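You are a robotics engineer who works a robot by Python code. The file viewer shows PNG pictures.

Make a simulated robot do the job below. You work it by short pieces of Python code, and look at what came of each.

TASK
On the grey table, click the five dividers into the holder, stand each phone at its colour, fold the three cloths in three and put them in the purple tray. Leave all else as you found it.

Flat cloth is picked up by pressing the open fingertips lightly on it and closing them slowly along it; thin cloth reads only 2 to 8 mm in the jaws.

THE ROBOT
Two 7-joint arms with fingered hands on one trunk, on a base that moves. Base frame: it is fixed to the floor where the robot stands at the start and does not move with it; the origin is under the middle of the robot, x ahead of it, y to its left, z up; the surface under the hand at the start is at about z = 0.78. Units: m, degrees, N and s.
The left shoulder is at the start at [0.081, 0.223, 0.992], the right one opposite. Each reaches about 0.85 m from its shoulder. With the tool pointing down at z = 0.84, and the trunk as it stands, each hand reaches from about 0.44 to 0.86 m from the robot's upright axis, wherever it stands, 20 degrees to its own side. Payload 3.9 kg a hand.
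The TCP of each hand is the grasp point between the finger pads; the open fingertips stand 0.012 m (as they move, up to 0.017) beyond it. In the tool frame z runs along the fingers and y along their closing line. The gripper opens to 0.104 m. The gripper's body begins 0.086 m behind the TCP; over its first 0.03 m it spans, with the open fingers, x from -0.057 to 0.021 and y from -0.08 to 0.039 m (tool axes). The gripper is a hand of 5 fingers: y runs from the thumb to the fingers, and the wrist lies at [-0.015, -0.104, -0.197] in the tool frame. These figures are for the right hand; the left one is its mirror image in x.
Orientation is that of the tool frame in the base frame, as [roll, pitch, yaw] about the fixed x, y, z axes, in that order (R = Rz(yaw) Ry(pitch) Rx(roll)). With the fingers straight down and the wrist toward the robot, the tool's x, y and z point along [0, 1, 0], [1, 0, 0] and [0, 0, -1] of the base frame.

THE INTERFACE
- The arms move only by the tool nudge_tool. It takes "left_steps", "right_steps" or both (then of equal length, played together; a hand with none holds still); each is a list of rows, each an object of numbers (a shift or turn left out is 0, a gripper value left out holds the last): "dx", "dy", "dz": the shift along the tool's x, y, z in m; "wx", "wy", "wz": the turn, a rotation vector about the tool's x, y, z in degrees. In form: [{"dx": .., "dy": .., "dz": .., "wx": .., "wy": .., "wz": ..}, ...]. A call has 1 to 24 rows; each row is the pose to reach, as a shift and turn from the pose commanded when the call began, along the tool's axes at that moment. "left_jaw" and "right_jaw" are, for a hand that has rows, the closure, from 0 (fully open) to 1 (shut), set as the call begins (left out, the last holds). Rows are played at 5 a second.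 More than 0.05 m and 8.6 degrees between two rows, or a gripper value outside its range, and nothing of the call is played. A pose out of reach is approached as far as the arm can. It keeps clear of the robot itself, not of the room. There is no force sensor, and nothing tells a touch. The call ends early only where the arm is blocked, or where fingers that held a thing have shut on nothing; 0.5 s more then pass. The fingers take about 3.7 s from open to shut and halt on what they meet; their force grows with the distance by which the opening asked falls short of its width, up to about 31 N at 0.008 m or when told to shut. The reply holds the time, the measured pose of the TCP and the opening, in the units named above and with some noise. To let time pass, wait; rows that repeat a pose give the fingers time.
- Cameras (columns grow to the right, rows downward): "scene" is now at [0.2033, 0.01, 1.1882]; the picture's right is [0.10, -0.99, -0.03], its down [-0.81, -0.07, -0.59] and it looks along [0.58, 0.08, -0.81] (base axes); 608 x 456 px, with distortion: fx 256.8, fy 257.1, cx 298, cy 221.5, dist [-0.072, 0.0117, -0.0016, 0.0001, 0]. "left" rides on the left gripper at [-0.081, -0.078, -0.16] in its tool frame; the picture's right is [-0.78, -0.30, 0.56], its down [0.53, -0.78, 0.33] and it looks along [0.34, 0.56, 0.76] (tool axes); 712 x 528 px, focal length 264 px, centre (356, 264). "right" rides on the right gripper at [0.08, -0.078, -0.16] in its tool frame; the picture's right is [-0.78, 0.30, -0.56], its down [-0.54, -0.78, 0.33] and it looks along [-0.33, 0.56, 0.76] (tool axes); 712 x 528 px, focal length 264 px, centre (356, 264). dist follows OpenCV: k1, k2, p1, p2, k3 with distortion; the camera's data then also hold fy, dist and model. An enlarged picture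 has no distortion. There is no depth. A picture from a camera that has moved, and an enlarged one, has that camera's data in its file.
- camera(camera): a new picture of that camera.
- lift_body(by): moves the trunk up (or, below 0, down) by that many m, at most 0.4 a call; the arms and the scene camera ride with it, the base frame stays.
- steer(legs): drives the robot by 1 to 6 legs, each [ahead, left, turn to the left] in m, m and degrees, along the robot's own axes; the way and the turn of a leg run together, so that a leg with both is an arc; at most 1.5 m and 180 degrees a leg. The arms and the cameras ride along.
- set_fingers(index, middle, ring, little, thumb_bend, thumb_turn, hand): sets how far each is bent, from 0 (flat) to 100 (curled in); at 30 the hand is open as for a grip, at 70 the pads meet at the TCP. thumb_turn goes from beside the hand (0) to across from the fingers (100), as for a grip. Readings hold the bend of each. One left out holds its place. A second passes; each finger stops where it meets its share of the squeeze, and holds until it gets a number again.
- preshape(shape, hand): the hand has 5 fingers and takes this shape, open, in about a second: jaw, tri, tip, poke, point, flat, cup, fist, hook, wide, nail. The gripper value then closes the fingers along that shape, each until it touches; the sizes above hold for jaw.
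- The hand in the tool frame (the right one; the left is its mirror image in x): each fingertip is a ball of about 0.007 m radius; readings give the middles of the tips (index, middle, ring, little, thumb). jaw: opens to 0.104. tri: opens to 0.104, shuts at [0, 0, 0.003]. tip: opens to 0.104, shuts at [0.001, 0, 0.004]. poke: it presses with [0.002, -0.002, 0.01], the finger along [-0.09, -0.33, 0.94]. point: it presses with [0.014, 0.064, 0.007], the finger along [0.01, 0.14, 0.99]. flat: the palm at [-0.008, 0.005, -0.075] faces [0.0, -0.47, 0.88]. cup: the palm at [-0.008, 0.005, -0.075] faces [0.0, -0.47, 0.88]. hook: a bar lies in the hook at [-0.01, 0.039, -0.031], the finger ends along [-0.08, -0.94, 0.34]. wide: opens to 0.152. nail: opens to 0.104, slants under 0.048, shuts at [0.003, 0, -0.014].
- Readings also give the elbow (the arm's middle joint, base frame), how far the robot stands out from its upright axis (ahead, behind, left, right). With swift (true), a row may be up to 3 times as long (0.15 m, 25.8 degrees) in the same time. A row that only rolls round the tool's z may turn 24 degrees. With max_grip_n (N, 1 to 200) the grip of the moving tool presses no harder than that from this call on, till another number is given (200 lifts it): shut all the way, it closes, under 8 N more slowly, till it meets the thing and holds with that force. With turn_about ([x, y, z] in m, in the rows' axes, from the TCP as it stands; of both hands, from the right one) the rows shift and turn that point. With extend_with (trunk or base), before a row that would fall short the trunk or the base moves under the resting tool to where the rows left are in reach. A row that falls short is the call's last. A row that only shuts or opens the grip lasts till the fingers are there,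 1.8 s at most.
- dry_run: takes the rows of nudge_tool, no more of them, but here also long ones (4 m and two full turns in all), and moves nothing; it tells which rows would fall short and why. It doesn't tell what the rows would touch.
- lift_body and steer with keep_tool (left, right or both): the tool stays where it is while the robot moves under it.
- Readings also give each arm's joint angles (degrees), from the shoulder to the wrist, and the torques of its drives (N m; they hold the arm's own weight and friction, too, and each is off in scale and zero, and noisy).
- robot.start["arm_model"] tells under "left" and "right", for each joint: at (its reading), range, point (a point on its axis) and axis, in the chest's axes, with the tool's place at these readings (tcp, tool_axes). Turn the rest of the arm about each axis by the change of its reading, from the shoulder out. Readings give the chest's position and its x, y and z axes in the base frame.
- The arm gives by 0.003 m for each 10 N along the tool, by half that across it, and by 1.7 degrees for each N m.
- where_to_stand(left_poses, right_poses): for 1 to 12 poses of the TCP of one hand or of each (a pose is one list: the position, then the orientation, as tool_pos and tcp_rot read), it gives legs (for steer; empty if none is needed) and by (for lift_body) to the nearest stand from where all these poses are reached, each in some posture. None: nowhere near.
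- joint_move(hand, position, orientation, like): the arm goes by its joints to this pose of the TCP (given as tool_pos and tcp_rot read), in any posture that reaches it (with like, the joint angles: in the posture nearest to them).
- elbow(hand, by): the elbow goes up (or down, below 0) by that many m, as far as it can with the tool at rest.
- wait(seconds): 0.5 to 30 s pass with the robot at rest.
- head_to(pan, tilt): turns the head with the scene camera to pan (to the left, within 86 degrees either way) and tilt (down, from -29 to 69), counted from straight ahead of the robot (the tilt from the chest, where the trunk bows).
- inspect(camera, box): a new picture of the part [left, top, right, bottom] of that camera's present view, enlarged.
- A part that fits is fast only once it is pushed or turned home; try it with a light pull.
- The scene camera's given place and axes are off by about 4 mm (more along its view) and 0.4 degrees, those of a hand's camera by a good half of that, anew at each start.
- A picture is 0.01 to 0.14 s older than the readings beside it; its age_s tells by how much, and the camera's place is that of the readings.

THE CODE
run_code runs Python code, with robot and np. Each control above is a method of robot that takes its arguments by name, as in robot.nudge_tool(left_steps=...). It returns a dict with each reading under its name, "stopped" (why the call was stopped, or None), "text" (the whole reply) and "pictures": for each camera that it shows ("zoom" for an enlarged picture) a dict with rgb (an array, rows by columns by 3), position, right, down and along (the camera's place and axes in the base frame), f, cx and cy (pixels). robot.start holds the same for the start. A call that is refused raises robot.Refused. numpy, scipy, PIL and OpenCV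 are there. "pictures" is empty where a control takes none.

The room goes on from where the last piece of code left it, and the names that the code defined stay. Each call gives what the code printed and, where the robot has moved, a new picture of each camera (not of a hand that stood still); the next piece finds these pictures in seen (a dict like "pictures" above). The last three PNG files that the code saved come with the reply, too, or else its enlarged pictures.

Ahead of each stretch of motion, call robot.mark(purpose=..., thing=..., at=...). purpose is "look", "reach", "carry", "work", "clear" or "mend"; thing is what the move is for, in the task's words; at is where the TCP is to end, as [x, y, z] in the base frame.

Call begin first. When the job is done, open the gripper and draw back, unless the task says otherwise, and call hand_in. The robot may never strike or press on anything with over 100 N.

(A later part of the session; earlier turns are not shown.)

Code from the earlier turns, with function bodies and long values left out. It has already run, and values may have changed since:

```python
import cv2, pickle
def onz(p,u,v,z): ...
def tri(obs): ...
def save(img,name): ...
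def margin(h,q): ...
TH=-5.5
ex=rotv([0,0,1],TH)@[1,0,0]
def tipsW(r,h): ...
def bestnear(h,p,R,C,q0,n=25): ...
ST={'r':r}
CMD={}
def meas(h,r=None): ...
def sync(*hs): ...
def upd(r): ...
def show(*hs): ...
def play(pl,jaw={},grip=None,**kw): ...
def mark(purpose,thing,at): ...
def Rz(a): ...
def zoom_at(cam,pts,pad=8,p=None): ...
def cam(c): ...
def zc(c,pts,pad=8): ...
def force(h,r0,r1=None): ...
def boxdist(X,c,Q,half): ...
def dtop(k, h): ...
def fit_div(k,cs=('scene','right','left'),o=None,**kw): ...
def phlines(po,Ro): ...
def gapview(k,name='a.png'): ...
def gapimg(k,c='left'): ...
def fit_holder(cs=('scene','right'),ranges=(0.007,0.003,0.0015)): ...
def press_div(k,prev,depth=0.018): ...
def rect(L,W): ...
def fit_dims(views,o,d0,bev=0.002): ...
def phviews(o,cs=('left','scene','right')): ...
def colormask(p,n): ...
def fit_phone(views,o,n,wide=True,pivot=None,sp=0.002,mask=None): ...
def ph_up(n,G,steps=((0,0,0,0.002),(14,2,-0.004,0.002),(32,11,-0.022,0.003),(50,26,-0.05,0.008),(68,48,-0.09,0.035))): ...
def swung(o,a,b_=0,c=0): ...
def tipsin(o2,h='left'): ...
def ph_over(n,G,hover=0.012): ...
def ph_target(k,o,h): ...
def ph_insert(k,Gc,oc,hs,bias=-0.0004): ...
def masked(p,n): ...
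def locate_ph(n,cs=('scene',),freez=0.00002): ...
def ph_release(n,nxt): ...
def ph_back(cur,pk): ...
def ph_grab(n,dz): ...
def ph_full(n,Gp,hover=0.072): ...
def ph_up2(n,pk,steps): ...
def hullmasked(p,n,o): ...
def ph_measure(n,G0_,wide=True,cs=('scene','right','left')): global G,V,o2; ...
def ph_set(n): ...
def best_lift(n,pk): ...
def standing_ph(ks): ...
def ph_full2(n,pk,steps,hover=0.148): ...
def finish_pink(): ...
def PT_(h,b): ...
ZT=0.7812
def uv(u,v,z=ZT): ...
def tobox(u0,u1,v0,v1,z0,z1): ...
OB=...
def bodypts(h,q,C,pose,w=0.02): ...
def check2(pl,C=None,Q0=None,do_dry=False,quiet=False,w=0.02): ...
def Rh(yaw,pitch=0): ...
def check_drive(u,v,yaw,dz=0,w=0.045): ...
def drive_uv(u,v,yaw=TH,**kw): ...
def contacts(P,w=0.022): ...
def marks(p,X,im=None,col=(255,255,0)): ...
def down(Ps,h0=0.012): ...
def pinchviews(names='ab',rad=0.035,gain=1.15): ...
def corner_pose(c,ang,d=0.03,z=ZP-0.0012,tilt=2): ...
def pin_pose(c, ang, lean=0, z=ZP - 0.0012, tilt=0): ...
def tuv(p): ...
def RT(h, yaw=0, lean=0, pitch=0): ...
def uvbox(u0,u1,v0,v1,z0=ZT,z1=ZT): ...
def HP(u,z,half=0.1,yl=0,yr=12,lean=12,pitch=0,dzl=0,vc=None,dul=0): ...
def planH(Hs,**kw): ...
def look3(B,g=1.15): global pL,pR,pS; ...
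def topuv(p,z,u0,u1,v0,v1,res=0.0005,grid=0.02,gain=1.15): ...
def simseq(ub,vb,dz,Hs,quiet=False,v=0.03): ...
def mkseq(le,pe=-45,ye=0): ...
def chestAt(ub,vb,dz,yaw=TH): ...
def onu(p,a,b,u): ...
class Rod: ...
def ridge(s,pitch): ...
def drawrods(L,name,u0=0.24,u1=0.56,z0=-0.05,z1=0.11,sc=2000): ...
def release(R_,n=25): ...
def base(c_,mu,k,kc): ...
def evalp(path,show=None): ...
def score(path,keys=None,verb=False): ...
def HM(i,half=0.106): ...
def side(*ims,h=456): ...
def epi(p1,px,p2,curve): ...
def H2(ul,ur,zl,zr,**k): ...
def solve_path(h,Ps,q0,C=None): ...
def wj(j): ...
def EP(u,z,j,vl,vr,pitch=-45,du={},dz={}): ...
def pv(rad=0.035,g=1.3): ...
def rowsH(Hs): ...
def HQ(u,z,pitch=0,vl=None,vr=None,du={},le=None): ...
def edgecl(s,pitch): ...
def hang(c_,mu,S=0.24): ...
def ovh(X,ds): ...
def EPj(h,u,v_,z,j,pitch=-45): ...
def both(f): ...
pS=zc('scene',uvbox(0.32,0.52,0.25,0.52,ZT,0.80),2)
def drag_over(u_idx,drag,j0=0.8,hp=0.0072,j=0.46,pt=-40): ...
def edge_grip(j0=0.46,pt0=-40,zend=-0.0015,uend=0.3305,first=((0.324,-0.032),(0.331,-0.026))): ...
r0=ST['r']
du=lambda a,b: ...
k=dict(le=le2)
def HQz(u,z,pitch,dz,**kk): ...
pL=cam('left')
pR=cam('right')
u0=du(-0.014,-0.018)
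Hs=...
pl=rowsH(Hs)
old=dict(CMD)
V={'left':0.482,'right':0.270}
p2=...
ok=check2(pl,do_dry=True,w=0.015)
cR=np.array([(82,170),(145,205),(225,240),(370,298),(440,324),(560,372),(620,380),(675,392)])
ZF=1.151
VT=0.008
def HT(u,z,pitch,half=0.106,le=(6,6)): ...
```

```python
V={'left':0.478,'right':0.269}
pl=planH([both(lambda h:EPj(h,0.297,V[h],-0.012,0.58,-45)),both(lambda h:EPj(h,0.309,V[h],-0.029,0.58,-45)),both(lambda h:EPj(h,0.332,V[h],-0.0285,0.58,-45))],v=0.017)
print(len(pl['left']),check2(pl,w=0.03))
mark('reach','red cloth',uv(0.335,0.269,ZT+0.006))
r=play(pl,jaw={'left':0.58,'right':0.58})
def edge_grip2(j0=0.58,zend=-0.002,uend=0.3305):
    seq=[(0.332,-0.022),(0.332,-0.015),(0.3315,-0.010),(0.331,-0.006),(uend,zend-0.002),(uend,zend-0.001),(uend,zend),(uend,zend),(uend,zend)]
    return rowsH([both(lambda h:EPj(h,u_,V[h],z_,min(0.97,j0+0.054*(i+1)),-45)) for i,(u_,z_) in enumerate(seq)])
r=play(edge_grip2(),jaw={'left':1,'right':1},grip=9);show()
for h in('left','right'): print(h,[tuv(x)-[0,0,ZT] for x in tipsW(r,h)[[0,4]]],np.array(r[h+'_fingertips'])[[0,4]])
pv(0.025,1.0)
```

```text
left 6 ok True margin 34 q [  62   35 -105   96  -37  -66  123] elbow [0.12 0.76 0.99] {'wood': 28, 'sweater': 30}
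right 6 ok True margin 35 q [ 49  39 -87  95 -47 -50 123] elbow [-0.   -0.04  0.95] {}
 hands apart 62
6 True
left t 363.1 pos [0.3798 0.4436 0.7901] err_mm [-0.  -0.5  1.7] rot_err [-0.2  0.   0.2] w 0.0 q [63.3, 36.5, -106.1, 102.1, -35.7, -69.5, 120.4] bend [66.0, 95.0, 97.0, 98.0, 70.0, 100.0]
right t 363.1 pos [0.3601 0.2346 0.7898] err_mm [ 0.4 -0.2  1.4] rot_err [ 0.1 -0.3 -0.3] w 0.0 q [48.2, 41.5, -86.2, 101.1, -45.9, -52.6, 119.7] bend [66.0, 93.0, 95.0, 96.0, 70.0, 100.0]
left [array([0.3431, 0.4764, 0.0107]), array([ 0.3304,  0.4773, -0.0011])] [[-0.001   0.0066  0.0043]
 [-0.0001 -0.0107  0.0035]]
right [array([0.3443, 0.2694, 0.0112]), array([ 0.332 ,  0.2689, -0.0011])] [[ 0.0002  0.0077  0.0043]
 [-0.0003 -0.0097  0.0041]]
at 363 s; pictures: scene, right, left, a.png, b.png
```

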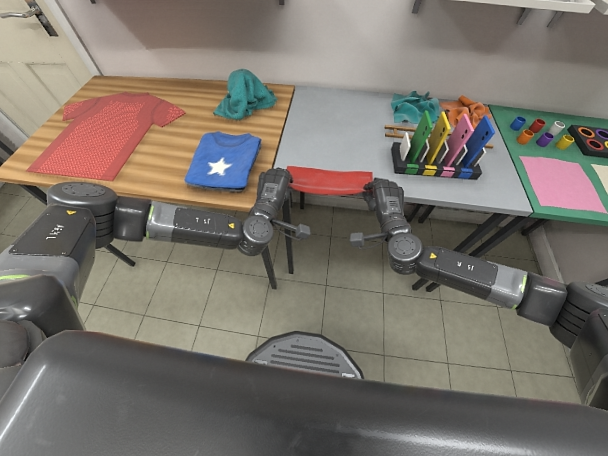

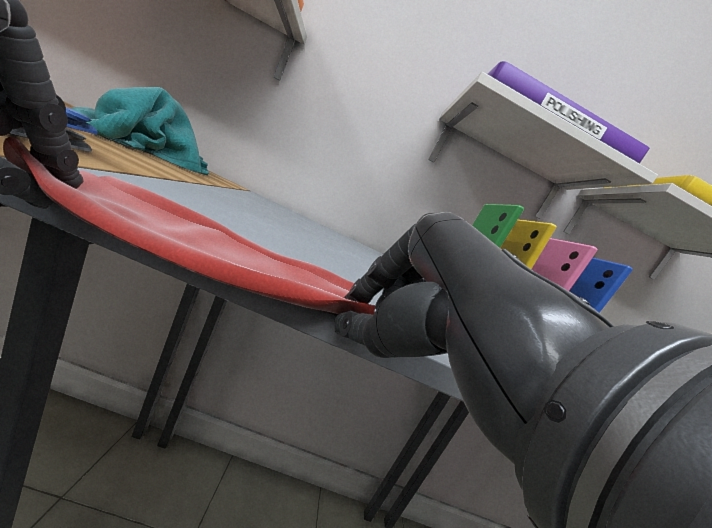

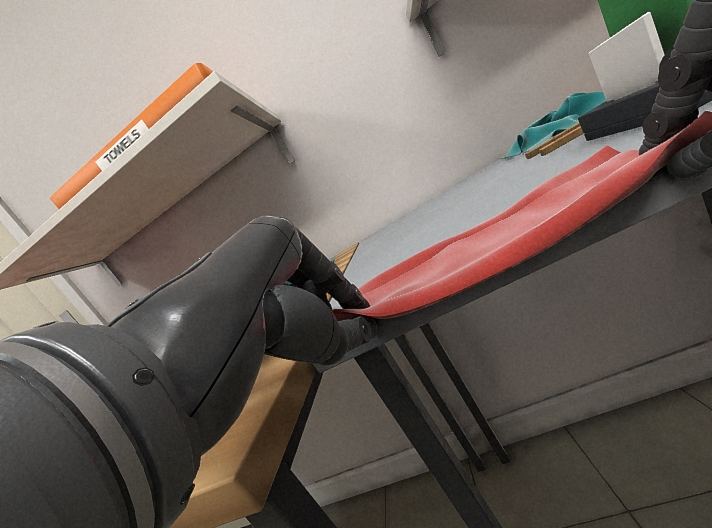

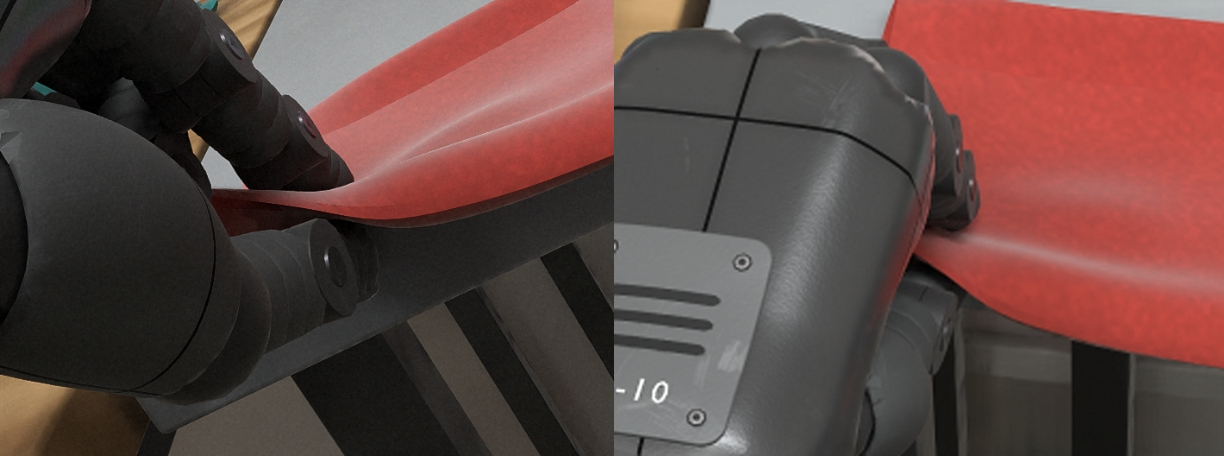

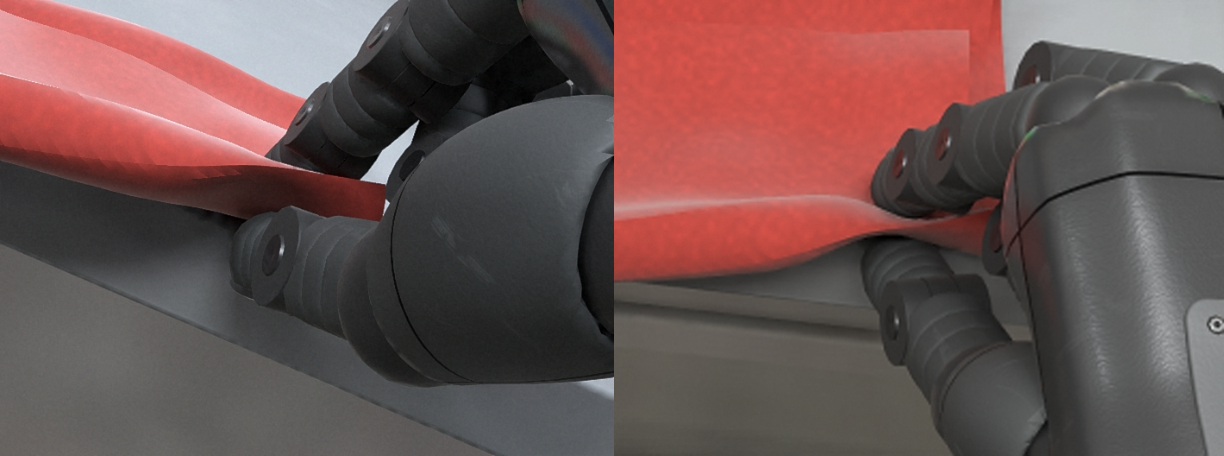

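```python
VL,VR=0.479,0.268
pl=planH([HQ(0.345,0.04,-42),HQ(0.365,0.10,-34,le={'left':8,'right':12}),HQ(0.345,0.38,-22,le={'left':8,'right':8})],v=0.035);ok=check2(pl,do_dry=True,w=0.01);print(ok,len(pl['left']))
mark('carry','red cloth',pl['right'][-1][0])
r=play(pl);show()
for h in('left','right'): print(h,np.array(r[h+'_fingertips'])[[0,4]])
look3(uvbox(0.33,0.38,0.245,0.505,ZT+0.30,ZT+0.39),1.0)
```

```text
left 13 ok True margin 28 q [115  40 -86 108  58 -74  74] elbow [0.13 0.78 1.23] {}
right 13 ok True margin 27 q [104  39 -72 108  53 -81  69] elbow [ 0.07 -0.05  1.19] {}
 hands apart 37
dry 13 rows: every row is in reach
left fingertips at the last pose, as now bent (base frame): [[0.395, 0.441, 1.159], [0.367, 0.461, 1.207], [0.364, 0.48, 1.21], [0.364, 0.492, 1.215], [0.38, 0.444, 1.153]]
right fingertips at the last pose, as now bent (base frame): [[0.378, 0.235, 1.161], [0.346, 0.222, 1.202], [0.339, 0.205, 1.206], [0.335, 0.193, 1.211], [0.362, 0.235, 1.155]]
True 13
left t 366.6 pos [0.3889 0.4436 1.161 ] err_mm [-0.4 -0.1 -0.2] rot_err [-0.3  0.2 -0.2] w 0.0 q [114.3, 40.3, -84.7, 108.4, 58.0, -74.3, 74.1] bend [67.0, 100.0, 100.0, 100.0, 70.0, 100.0]
right t 366.6 pos [0.3677 0.2343 1.1616] err_mm [-1.4  0.6  0.4] rot_err [-0.2 -0.2 -0. ] w 0.0 q [104.5, 39.1, -72.1, 109.0, 53.2, -81.7, 69.3] bend [67.0, 100.0, 100.0, 100.0, 70.0, 100.0]
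left [[-0.0022  0.0047  0.0047]
 [-0.0014 -0.01    0.0039]]
right [[ 0.0009  0.0061  0.0054]
 [-0.0004 -0.0082  0.0044]]
at 367 s; pictures: scene, right, left, a.png, b.png, c.png
```

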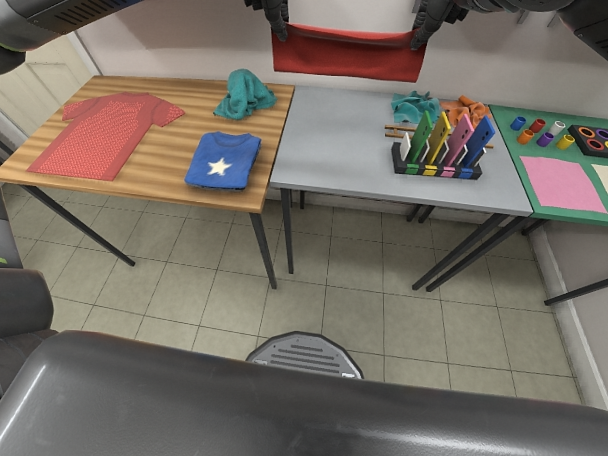

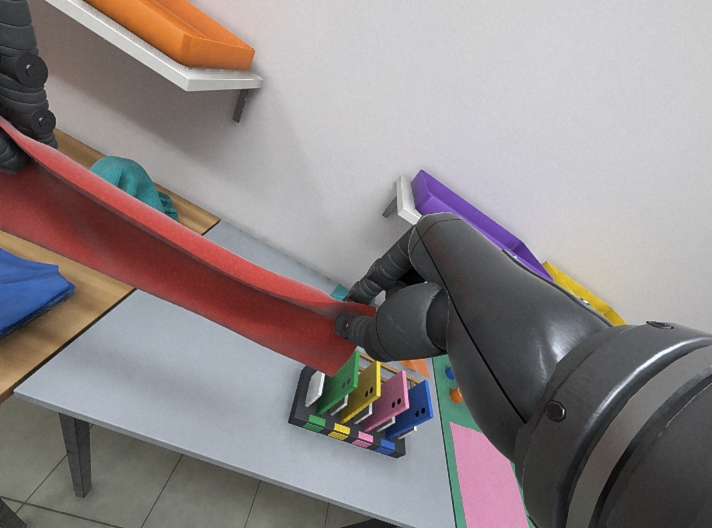

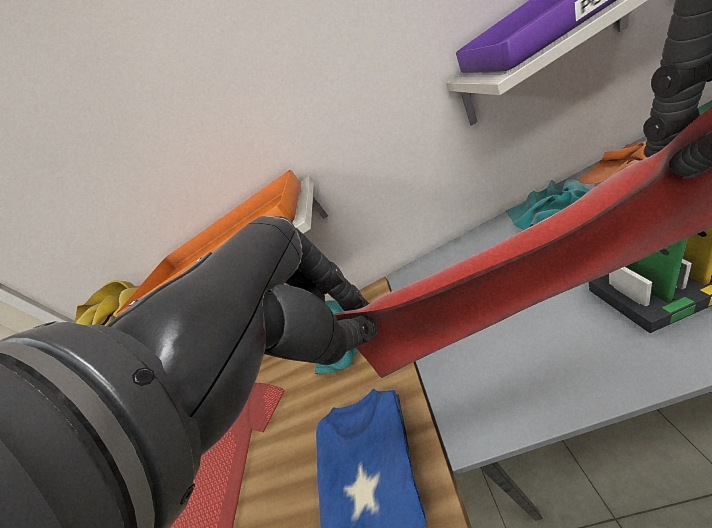

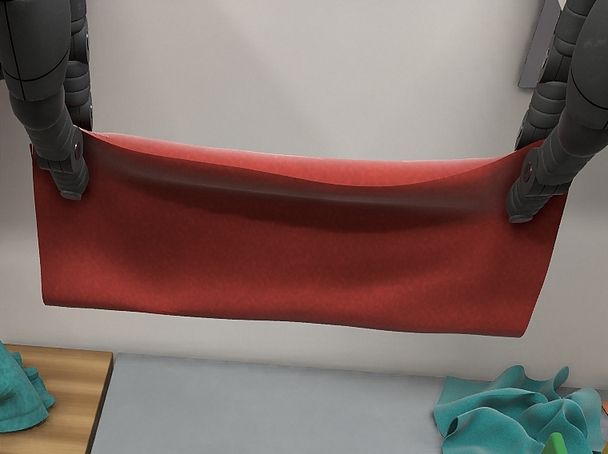

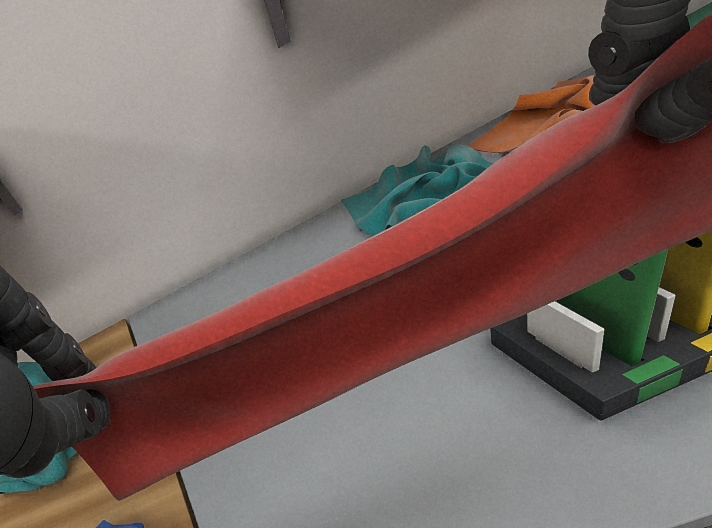

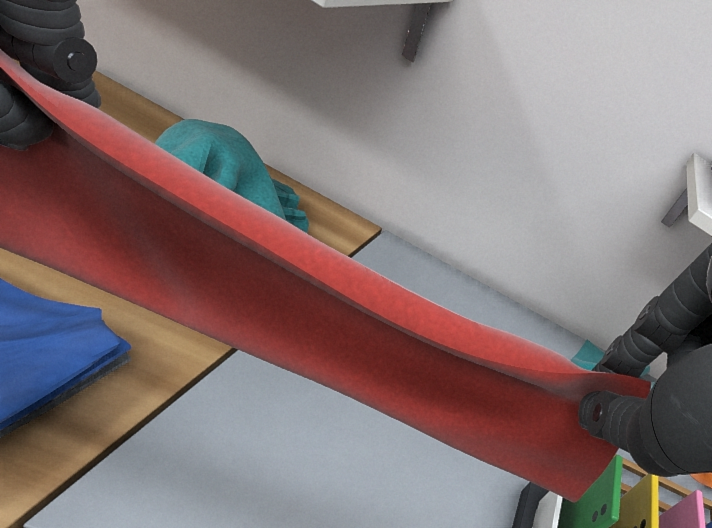

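```python
print(check_drive(0.115,0.009,TH,dz=0.0,w=0.01),check_drive(0.115,0.009,TH,dz=0.13,w=0.01))
mark('carry','red cloth',uv(0.67,-0.097,1.29))
r=upd(robot.lift_body(by=0.13));sync();print(r['stopped'],r['chest position'],[tuv(CMD[h][0]) for h in CMD])
if check_drive(0.115,0.009,TH,w=0.01):
    r=drive_uv(0.115,0.009);print(r['stopped'],[tuv(CMD[h][0]) for h in CMD])
    for h in('left','right'): print(h,np.array(r[h+'_fingertips'])[[0,4]])
    look3(uvbox(0.68,0.85,-0.16,0.175,1.15,1.19),1.1)
```

```text
drive clear {'shelf': -4, 'shelf2': 43, 'trayF': -2, 'trayL': 6, 'trayR': 6} legs 0.316
drive clear {} legs 0.316
False True
None [-0.2043, 0.3961, 1.2735] [array([0.3446, 0.4791, 1.2908]), array([0.3437, 0.2684, 1.2915])]
drive clear {} legs 0.316
STOPPED: stopped in leg 1: the robot was blocked; the commanded pose is now the measured one
base [-0.1599, 0.3691, -5.8] [-0.1855, 0.3703, 1.2726]
stopped in leg 1: the robot was blocked; the commanded pose is now the measured one [array([0.3669, 0.4528, 1.2903]), array([0.3654, 0.2423, 1.2904])]
left [[-0.0022  0.0047  0.0047]
 [ 0.     -0.0098  0.0042]]
right [[ 0.0009  0.0061  0.0054]
 [-0.0004 -0.0082  0.0044]]
at 372 s; pictures: scene, right, left, a.png, b.png, c.png
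```

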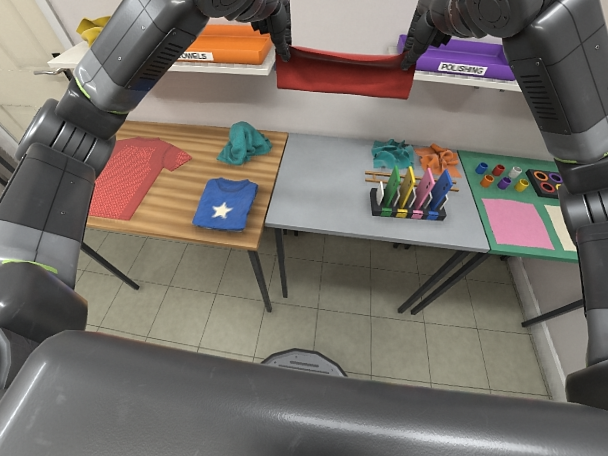

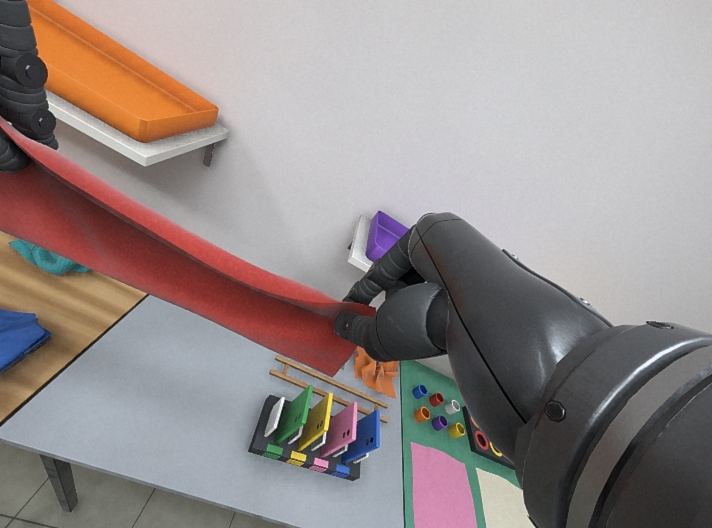

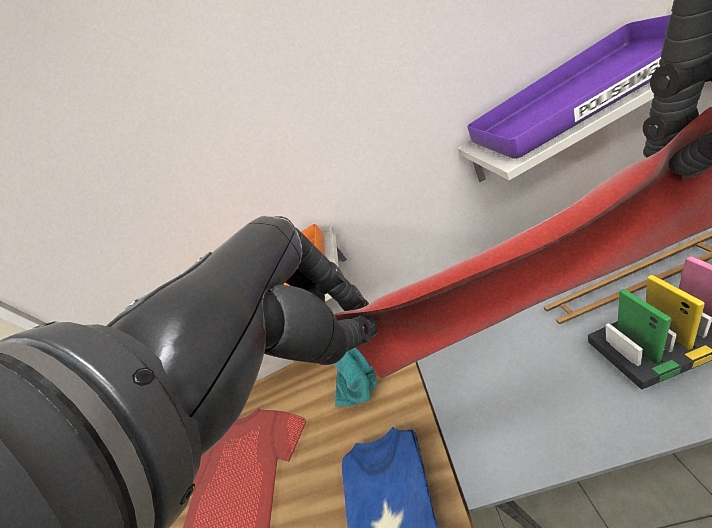

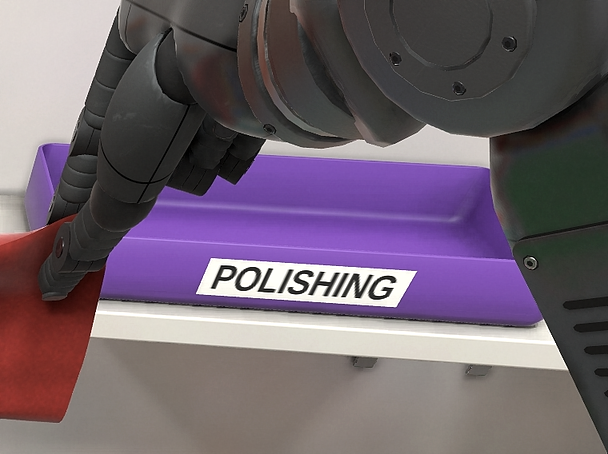

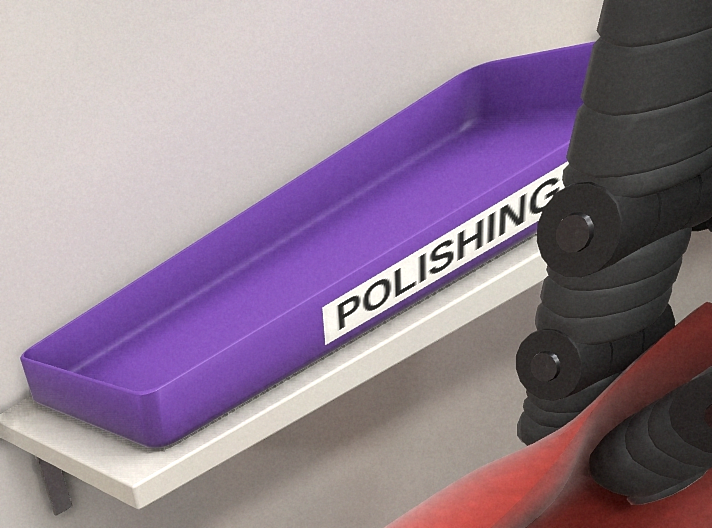

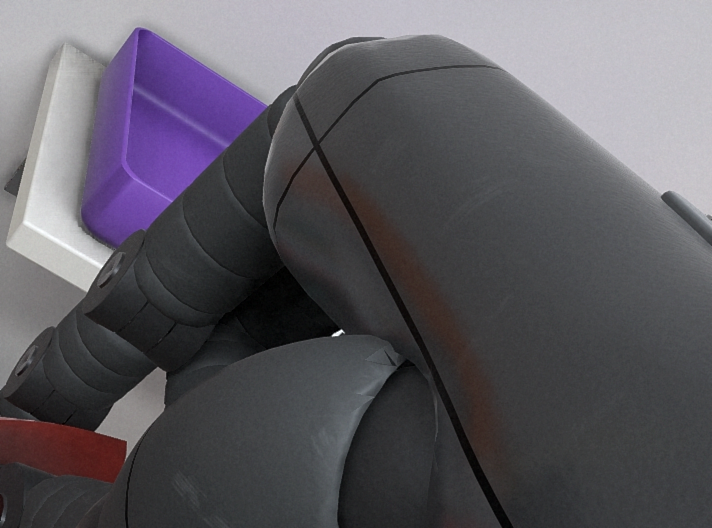

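```python
print(ST['r']['text'][-900:])
mark('look','floor beside the base',CMD['right'][0])
r=upd(robot.head_to(pan=-60,tilt=66));p=cam('scene');save(cv2.resize(p['rgb'],None,fx=2,fy=2,interpolation=cv2.INTER_CUBIC),'a.png')
```

```text
left_elbow: [0.176, 0.714, 1.255]
right_tool_pos: [0.3869, 0.2062, 1.2904]
right_tcp_rot: [157.7, -7.4, 87.3]
right_gripper_width: 0.0
right_shape: tip
right_bend: [67.0, 100.0, 100.0, 100.0, 70.0, 100.0]
right_fingertips: [[0.0009, 0.0061, 0.0054], [-0.0077, -0.0014, -0.0597], [-0.025, -0.0058, -0.0651], [-0.0362, -0.0064, -0.0706], [-0.0004, -0.0082, 0.0044]]
right_joint angles: [80.4, 28.4, -46.2, 105.2, 39.1, -93.6, 53.5]
right_joint torques: [18.84, 0.11, 7.05, 0.34, -0.58, 0.67, 0.05]
right_elbow: [0.107, -0.027, 1.237]
trunk travel left (down, up): [-0.387, 0.005]
robot x, y, heading: [-0.1599, 0.3691, -5.8]
stands out: [0.58, 0.3, 0.45, 0.44]
chest position: [-0.1855, 0.3703, 1.2726]
chest axes: [[0.9951, -0.0985, -0.0027], [0.0985, 0.9951, 0.0], [0.0027, -0.0003, 1.0]]
head pan, tilt: [8.0, 54.0]
stopped in leg 1: the robot was blocked; the commanded pose is now the measured one
at 373 s; pictures: scene, a.png
```

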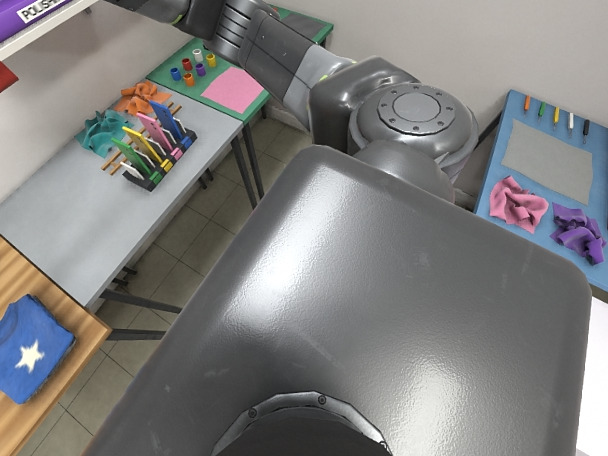

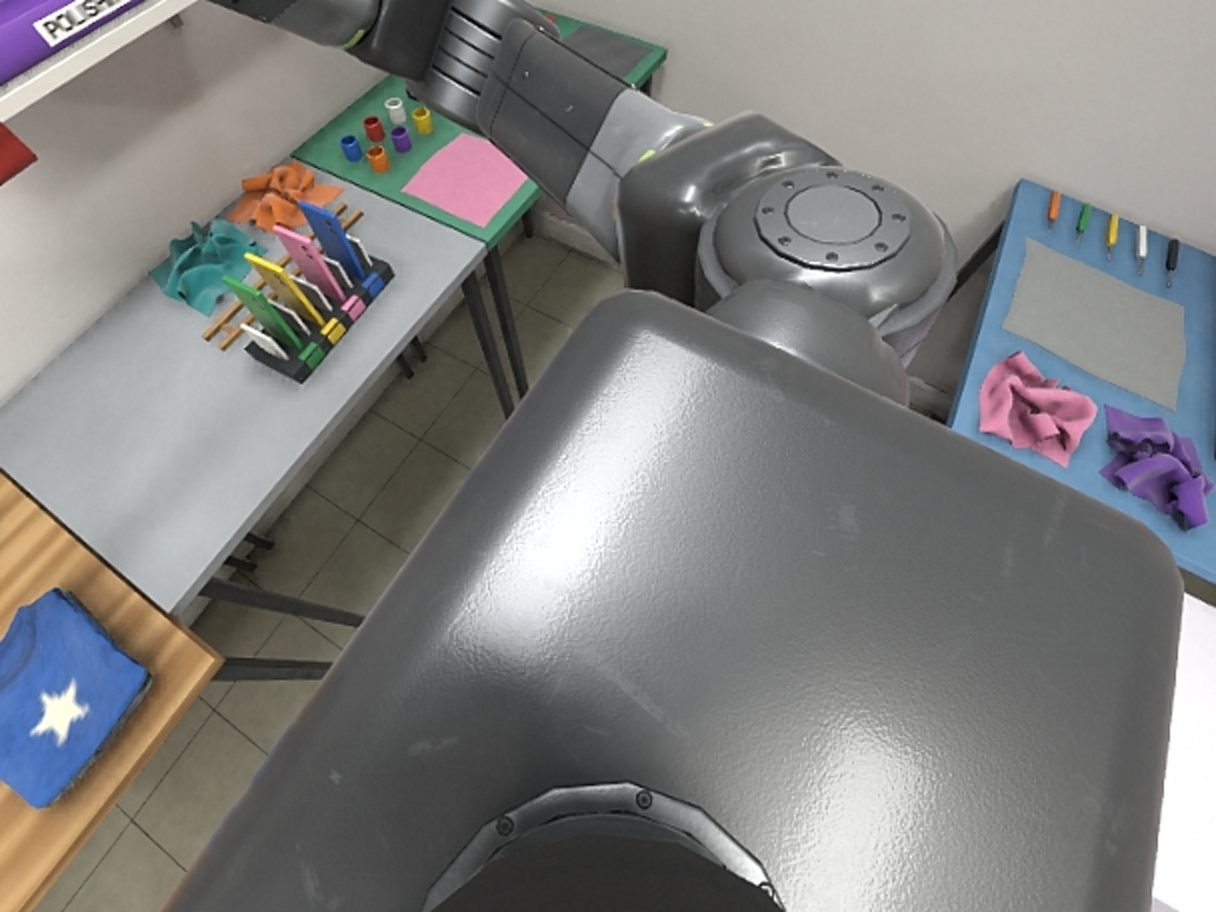

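```python
def handcam(h,pos,R):
    c=cam(h);p0,R0=meas(h);Q=R@R0.T
    return dict(c,position=np.array(pos)+Q@(c['position']-p0),right=Q@c['right'],down=Q@c['down'],along=Q@c['along'])
cL_=handcam('left',[0.4249,0.4531,0.7959],RT('left',0,13,32));cR_=handcam('right',[0.4012,0.2317,0.7958],RT('right',0,3,32))
for z_ in(0,0.06,0.12):
    print(z_,'R',[np.round(tuv(onz(cR_,*px,z_)),3) for px in((205,484),(287,508),(284,527))],'L',[np.round(tuv(onz(cL_,*px,z_)),3) for px in((634,431),(712,405))])
for z_ in(0.78,0.9):
    print(z_,'white',[np.round(tuv(onz(p,a/2,b/2,z_)),3) for a,b in((1183,595),(1216,606),(1155,895))],'blue',[np.round(tuv(onz(p,a/2,b/2,z_)),3) for a,b in((1022,180),(948,425),(1216,585))])
print('base',tuv(ST['r']['robot x, y, heading'][:2]))
save(zoom_at('scene',np.array([onz(p,560,250,0.78),onz(p,607,455,0.78)]),2,p)['rgb'],'a.png')
```

```text
0 R [array([-0.504,  0.089,  0.   ]), array([-0.507, -0.247,  0.   ]), array([-0.582, -0.28 ,  0.   ])] L [array([-0.465,  0.016, -0.   ]), array([-0.466, -0.222,  0.   ])]
0.06 R [array([-0.448,  0.105,  0.06 ]), array([-0.451, -0.211,  0.06 ]), array([-0.522, -0.242,  0.06 ])] L [array([-0.412,  0.042,  0.06 ]), array([-0.413, -0.181,  0.06 ])]
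0.12 R [array([-0.393,  0.12 ,  0.12 ]), array([-0.395, -0.175,  0.12 ]), array([-0.461, -0.203,  0.12 ])] L [array([-0.359,  0.068,  0.12 ]), array([-0.36, -0.14,  0.12])]
0.78 white [array([-0.848, -0.168,  0.78 ]), array([-0.894, -0.176,  0.78 ]), array([-0.851,  0.21 ,  0.78 ])] blue [array([-0.485, -0.909,  0.78 ]), array([-0.473, -0.255,  0.78 ]), array([-0.893, -0.208,  0.78 ])]
0.9 white [array([-0.729, -0.084,  0.9  ]), array([-0.767, -0.091,  0.9  ]), array([-0.731,  0.227,  0.9  ])] blue [array([-0.43 , -0.695,  0.9  ]), array([-0.42 , -0.156,  0.9  ]), array([-0.765, -0.117,  0.9  ])]
base [-0.1945  0.352 ]
at 373 s; pictures: a.png
```

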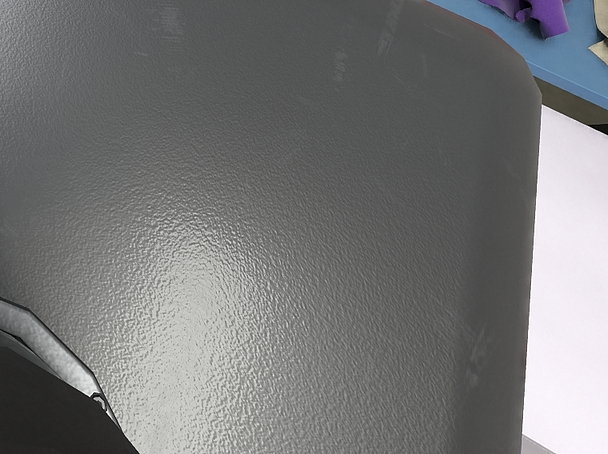

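```python
def drive_legs(pts,yaw=TH):
    b=list(ST['r']['robot x, y, heading']);legs=[]
    for u_,v_ in pts:
        t=uv(u_,v_,0);th=yaw-b[2];d=Rz(-b[2]-th/2)@(t-[b[0],b[1],0])/np.sinc(np.radians(th/2)/np.pi);legs.append([float(d[0]),float(d[1]),float(th)]);b=[t[0],t[1],yaw]
    r=upd(robot.steer(legs=legs));sync();print('base',tuv(r['robot x, y, heading'][:2]),r['robot x, y, heading'][2],r['stopped']);return r
mark('carry','red cloth',uv(0.67,-0.097,1.29))
r=upd(robot.head_to(pan=0,tilt=47))
r=drive_legs([(-0.06,0.345),(0.115,0.012)]);print([tuv(CMD[h][0]) for h in CMD])
for h in('left','right'): print(h,np.array(r[h+'_fingertips'])[[0,4]])
look3(uvbox(0.68,0.85,-0.16,0.175,1.15,1.19),1.1)
```

```text
base [0.1168 0.012 ] -5.7 None
[array([0.6755, 0.1131, 1.2903]), array([ 0.6741, -0.0972,  1.2903])]
left [[-0.0022  0.0047  0.0047]
 [ 0.     -0.0098  0.0042]]
right [[ 0.0009  0.0061  0.0054]
 [-0.0004 -0.0082  0.0044]]
at 379 s; pictures: scene, right, left, a.png, b.png, c.png
```

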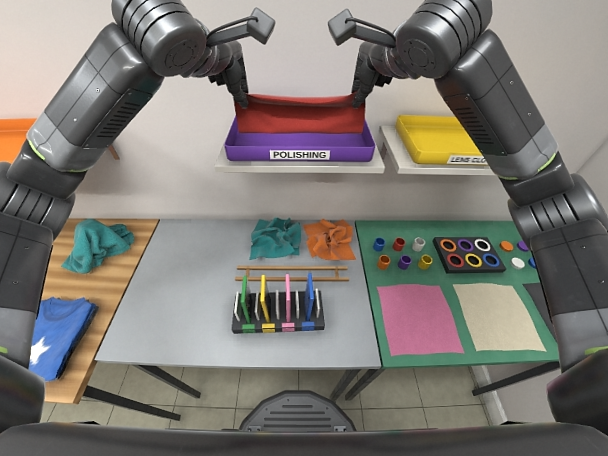

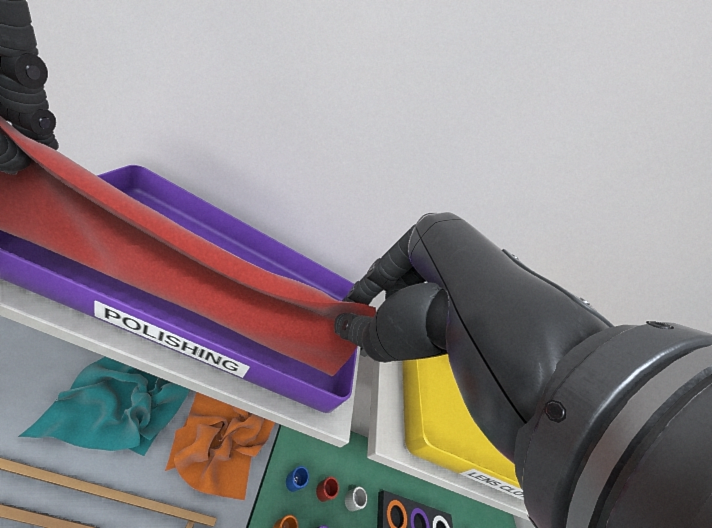

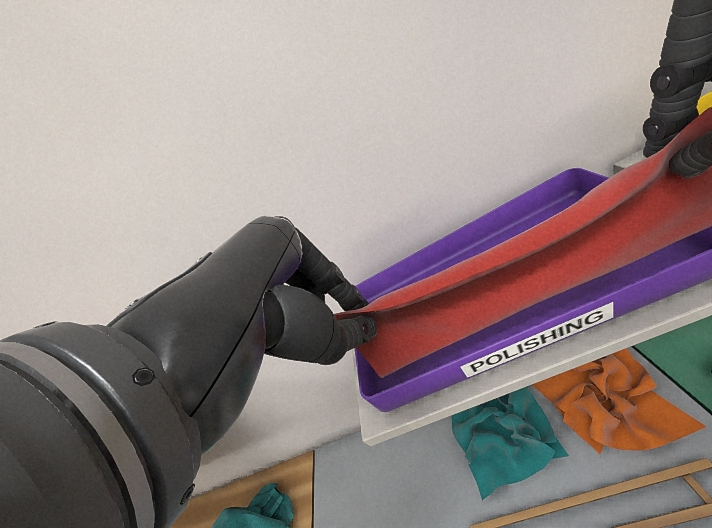

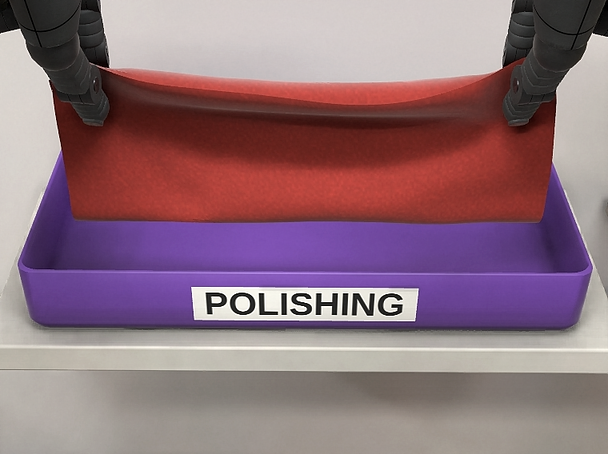

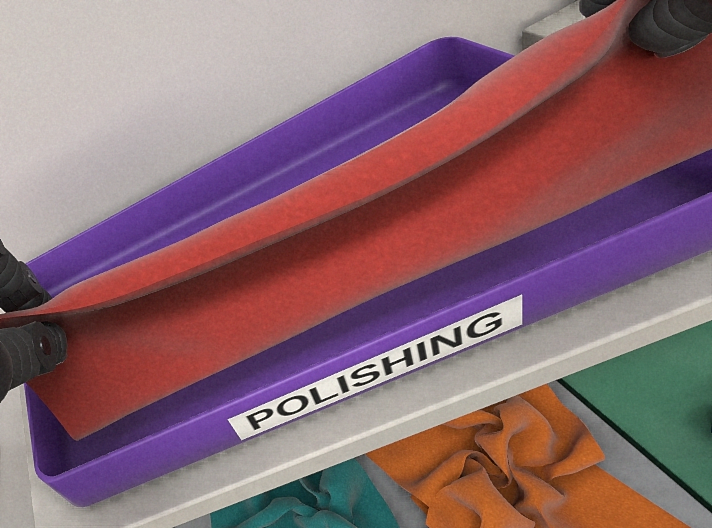

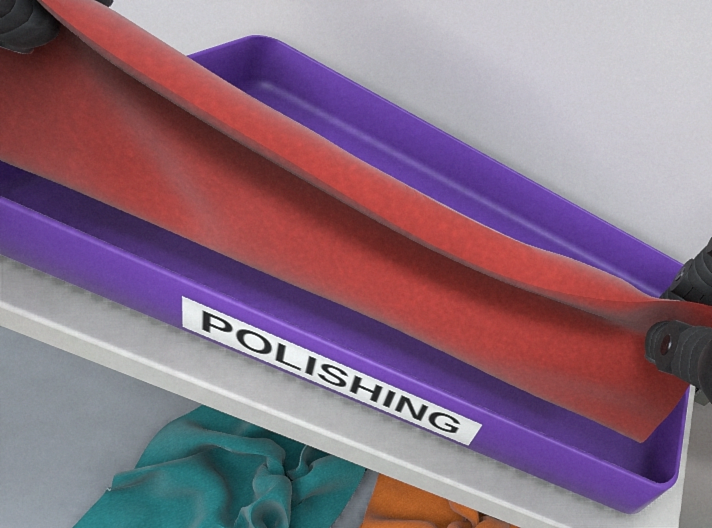

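```python
for n,o in dict(BL=[(pS,73,218),(pL,77,440)],BR=[(pS,541,220),(pR,643,442)],rimNL=[(pS,24,268),(pL,47,476)],rimNR=[(pS,586,270),(pR,667,487)]).items():
    X,e=tri(o);print(n,tuv(X),e)
print('far rim',tuv(onz(pL,445,37,1.19)),tuv(onz(pR,262,35,1.19)),tuv(onz(pR,500,162,1.19)),tuv(onz(pL,220,160,1.19)))
print('far floor line',tuv(onz(pL,330,145,1.154)),tuv(onz(pR,420,172,1.154)))
for h in('left','right'): print(h,tuv(tipsW(ST['r'],h)[[0,4]].mean(0)))
```

```text
BL [0.6627 0.1317 1.2275] [0.0003, 0.0003]
BR [ 0.6659 -0.1181  1.2261] [0.0007, 0.0007]
rimNL [0.6759 0.1673 1.1898] [0.001, 0.001]
rimNR [ 0.6706 -0.1496  1.1933] [0.0001, 0.0001]
far rim [ 0.836  -0.1545  1.19  ] [0.8365 0.1687 1.19  ] [0.8403 0.0119 1.19  ] [ 0.8366 -0.002   1.19  ]
far floor line [ 0.8375 -0.0737  1.154 ] [0.833  0.0563 1.154 ]
left [0.6747 0.1114 1.2854]
right [ 0.675  -0.0963  1.2854]
at 379 s; pictures: none, as the robot has not moved
```

```python
ps=zc('scene',uvbox(0.32,0.37,-0.2,0.54),2);save(topuv(ps,ZT,0.31,0.39,-0.24,0.56,0.0006),'a.png')
ps=zc('scene',uvbox(0.80,0.87,0.2,0.54),2);save(topuv(ps,ZT,0.80,0.88,0.2,0.56,0.0004),'b.png')
for k_ in('trayF','trayL','trayR'): OB[k_]=(OB[k_][0]-0.011*ex,*OB[k_][1:])
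VT=0.007
def HT(u,h,pitch,half=0.1055,le=(6,6)): return {'left':(uv(u,VT+half,ZF+h),RT('left',0,le[0],pitch)),'right':(uv(u,VT-half,ZF+h),RT('right',0,le[1],pitch))}
TP=[HT(0.78,0.115,-32),HT(0.820,0.078,-40),HT(0.815,0.062,-40),HT(0.795,0.052,-36),HT(0.772,0.036,-30),HT(0.757,0.018,-25)]
pl=planH(TP,v=0.02);print(check2(pl,do_dry=True,w=0.01))
```

```text
left 15 ok True margin 27 q [ 72  29 -59  93  27 -71  57] elbow [0.44 0.33 1.19] {'shelf': 14, 'trayF': 14, 'trayL': 14, 'wall': 33}
right 15 ok True margin 25 q [ 70  28 -56  93  26 -71  54] elbow [ 0.37 -0.39  1.18] {'shelf': 14, 'trayF': 14, 'trayR': 14, 'wall': 33}
 hands apart 25
dry 15 rows: every row is in reach
left fingertips at the last pose, as now bent (base frame): [[0.77, 0.037, 1.168], [0.739, 0.057, 1.221], [0.737, 0.074, 1.225], [0.736, 0.087, 1.227], [0.756, 0.04, 1.161]]
right fingertips at the last pose, as now bent (base frame): [[0.752, -0.169, 1.167], [0.716, -0.182, 1.22], [0.71, -0.199, 1.223], [0.707, -0.211, 1.226], [0.738, -0.169, 1.162]]
True
at 379 s; pictures: scene, a.png, b.png
```

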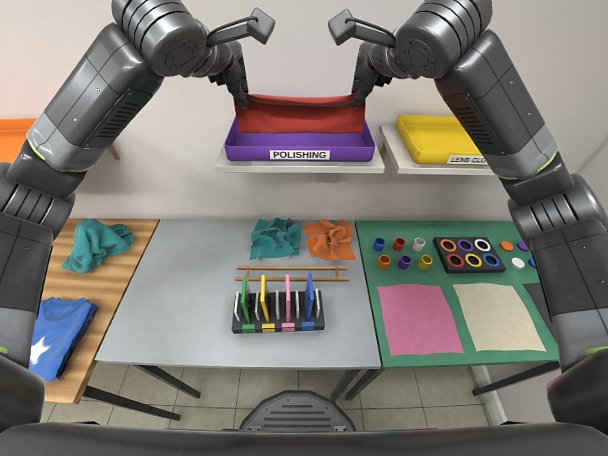

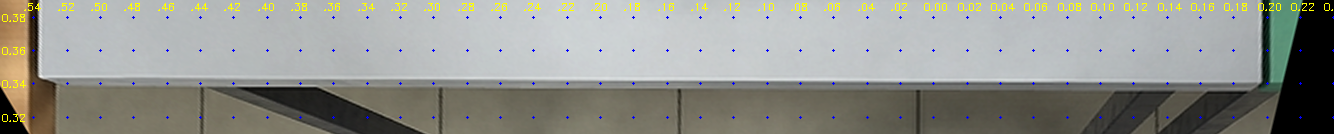

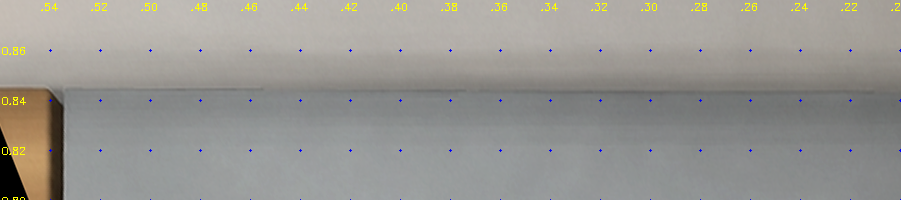

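```python
pl=planH([HT(0.77,0.118,-32),HT(0.818,0.076,-40)],v=0.025)
mark('carry','red cloth',TP[-1]['right'][0])
r=play(pl);show()
look3(uvbox(0.76,0.84,-0.125,0.14,1.15,1.23),1.1)
```

```text
left t 381.6 pos [0.8247 0.0341 1.2266] err_mm [-0.3  0.5 -0.4] rot_err [ 0.   0.2 -0. ] w 0.0 q [74.4, 25.6, -58.7, 84.9, 15.2, -57.9, 57.8] bend [67.0, 100.0, 100.0, 100.0, 70.0, 100.0]
right t 381.6 pos [ 0.8041 -0.1752  1.2268] err_mm [-0.7  1.2 -0.2] rot_err [-0.2  0.1  0.1] w 0.0 q [70.9, 24.2, -52.8, 85.2, 13.8, -58.4, 52.8] bend [67.0, 100.0, 100.0, 100.0, 70.0, 100.0]
at 382 s; pictures: scene, right, left, a.png, b.png, c.png
```

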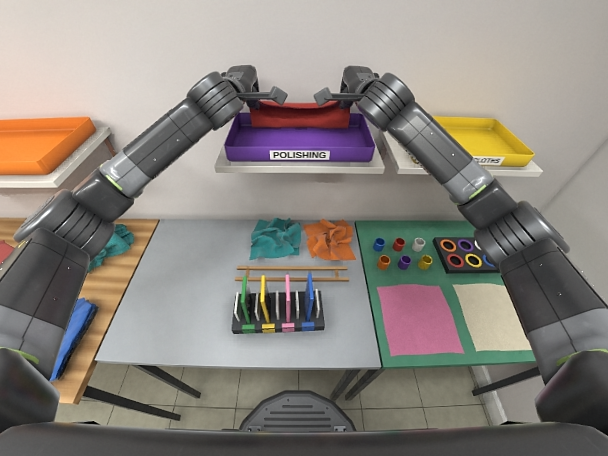

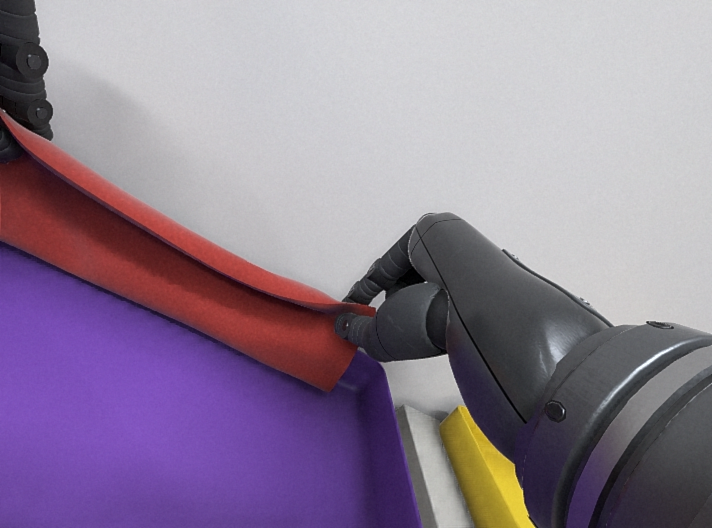

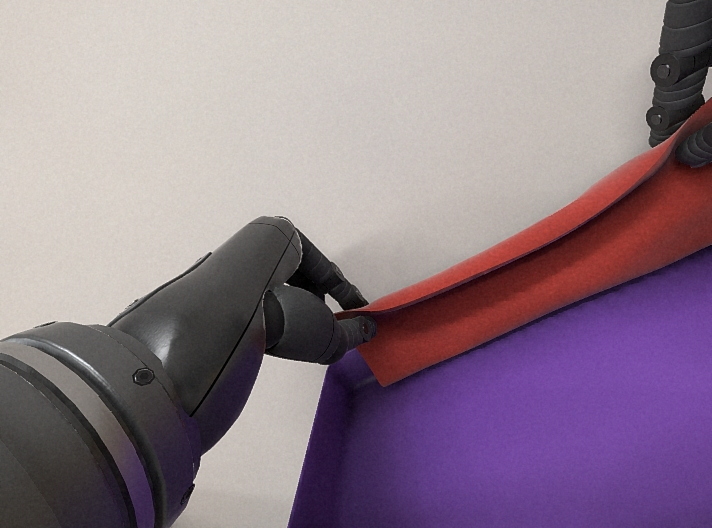

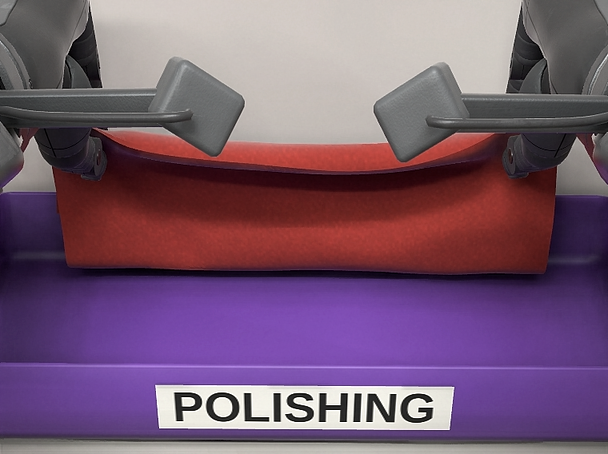

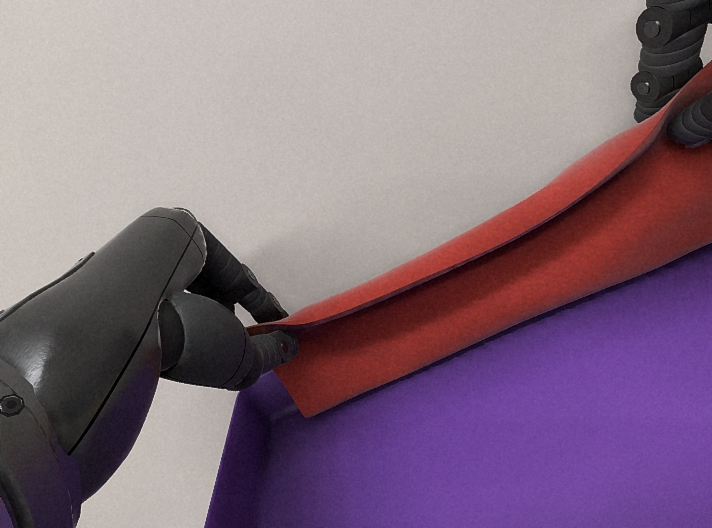

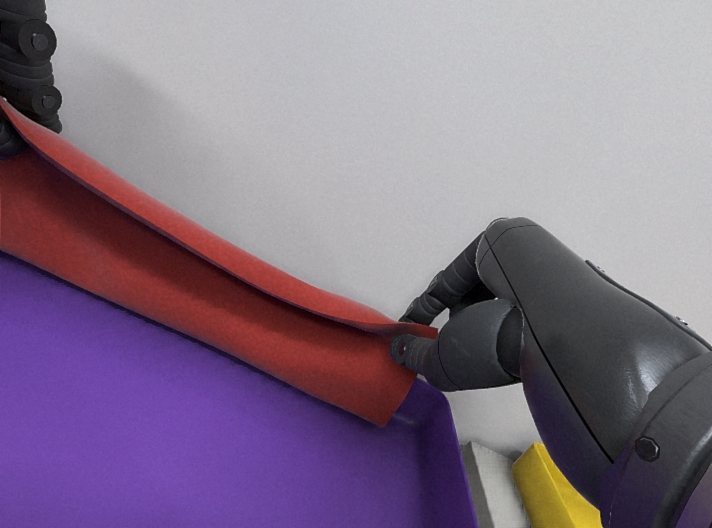

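```python
for n,o in dict(BL=[(pS,67,266),(pL,306,418)],BR=[(pS,544,273),(pR,383,427)]).items():
    X,e=tri(o);print(n,tuv(X)-[0,0,ZF],e)
for h in('left','right'): print(h,tuv(tipsW(ST['r'],h)[[0,4]].mean(0))-[0,0,ZF])
```

```text
BL [0.8146 0.1317 0.0121] [0.0, 0.0]
BR [ 0.8104 -0.1178  0.0118] [0.0006, 0.0006]
left [0.8183 0.111  0.071 ]
right [ 0.8195 -0.0966  0.0714]
at 382 s; pictures: none, as the robot has not moved
```

```python
r0=ST['r']
pl=planH([HT(0.813,0.063,-40),HT(0.795,0.054,-37),HT(0.772,0.039,-31),HT(0.755,0.019,-27)],v=0.014);ok=check2(pl,w=0.01);print(ok)
mark('carry','red cloth',pl['right'][-1][0])
r=play(pl);show();print(force('left',r0),force('right',r0))
for h in('left','right'): print(h,[tuv(x)-[0,0,ZF] for x in tipsW(r,h)[[0,4]]])
look3(uvbox(0.72,0.84,-0.125,0.14,1.15,1.18),1.1)
```

```text
left 8 ok True margin 45 q [ 71  29 -59  95  24 -70  58] elbow [0.44 0.34 1.19] {'shelf': 14, 'trayF': 11, 'trayL': 15, 'wall': 33}
right 8 ok True margin 44 q [ 67  28 -53  95  23 -71  53] elbow [ 0.37 -0.39  1.17] {'shelf': 14, 'trayF': 11, 'trayR': 15, 'wall': 33}
 hands apart 25
True
left t 383.7 pos [0.7623 0.0401 1.1714] err_mm [-0.   0.5  1.4] rot_err [-0.2  0.1  0. ] w 0.0 q [71.4, 29.4, -59.0, 95.6, 24.5, -70.5, 58.3] bend [67.0, 100.0, 100.0, 100.0, 70.0, 100.0]
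right t 383.7 pos [ 0.742  -0.1693  1.1707] err_mm [-0.1  1.1  0.7] rot_err [0.1 0.2 0.1] w 0.0 q [67.5, 27.9, -53.1, 95.6, 23.1, -71.7, 53.3] bend [67.0, 100.0, 100.0, 100.0, 70.0, 100.0]
[-0.7 -0.1 -3.6] [ 0.6 -0.1 -4. ]
left [array([0.7612, 0.1103, 0.0186]), array([0.7483, 0.1129, 0.0123])]
right [array([ 0.7626, -0.0959,  0.0177]), array([ 0.7495, -0.0973,  0.0121])]
at 384 s; pictures: scene, right, left, a.png, b.png, c.png
```

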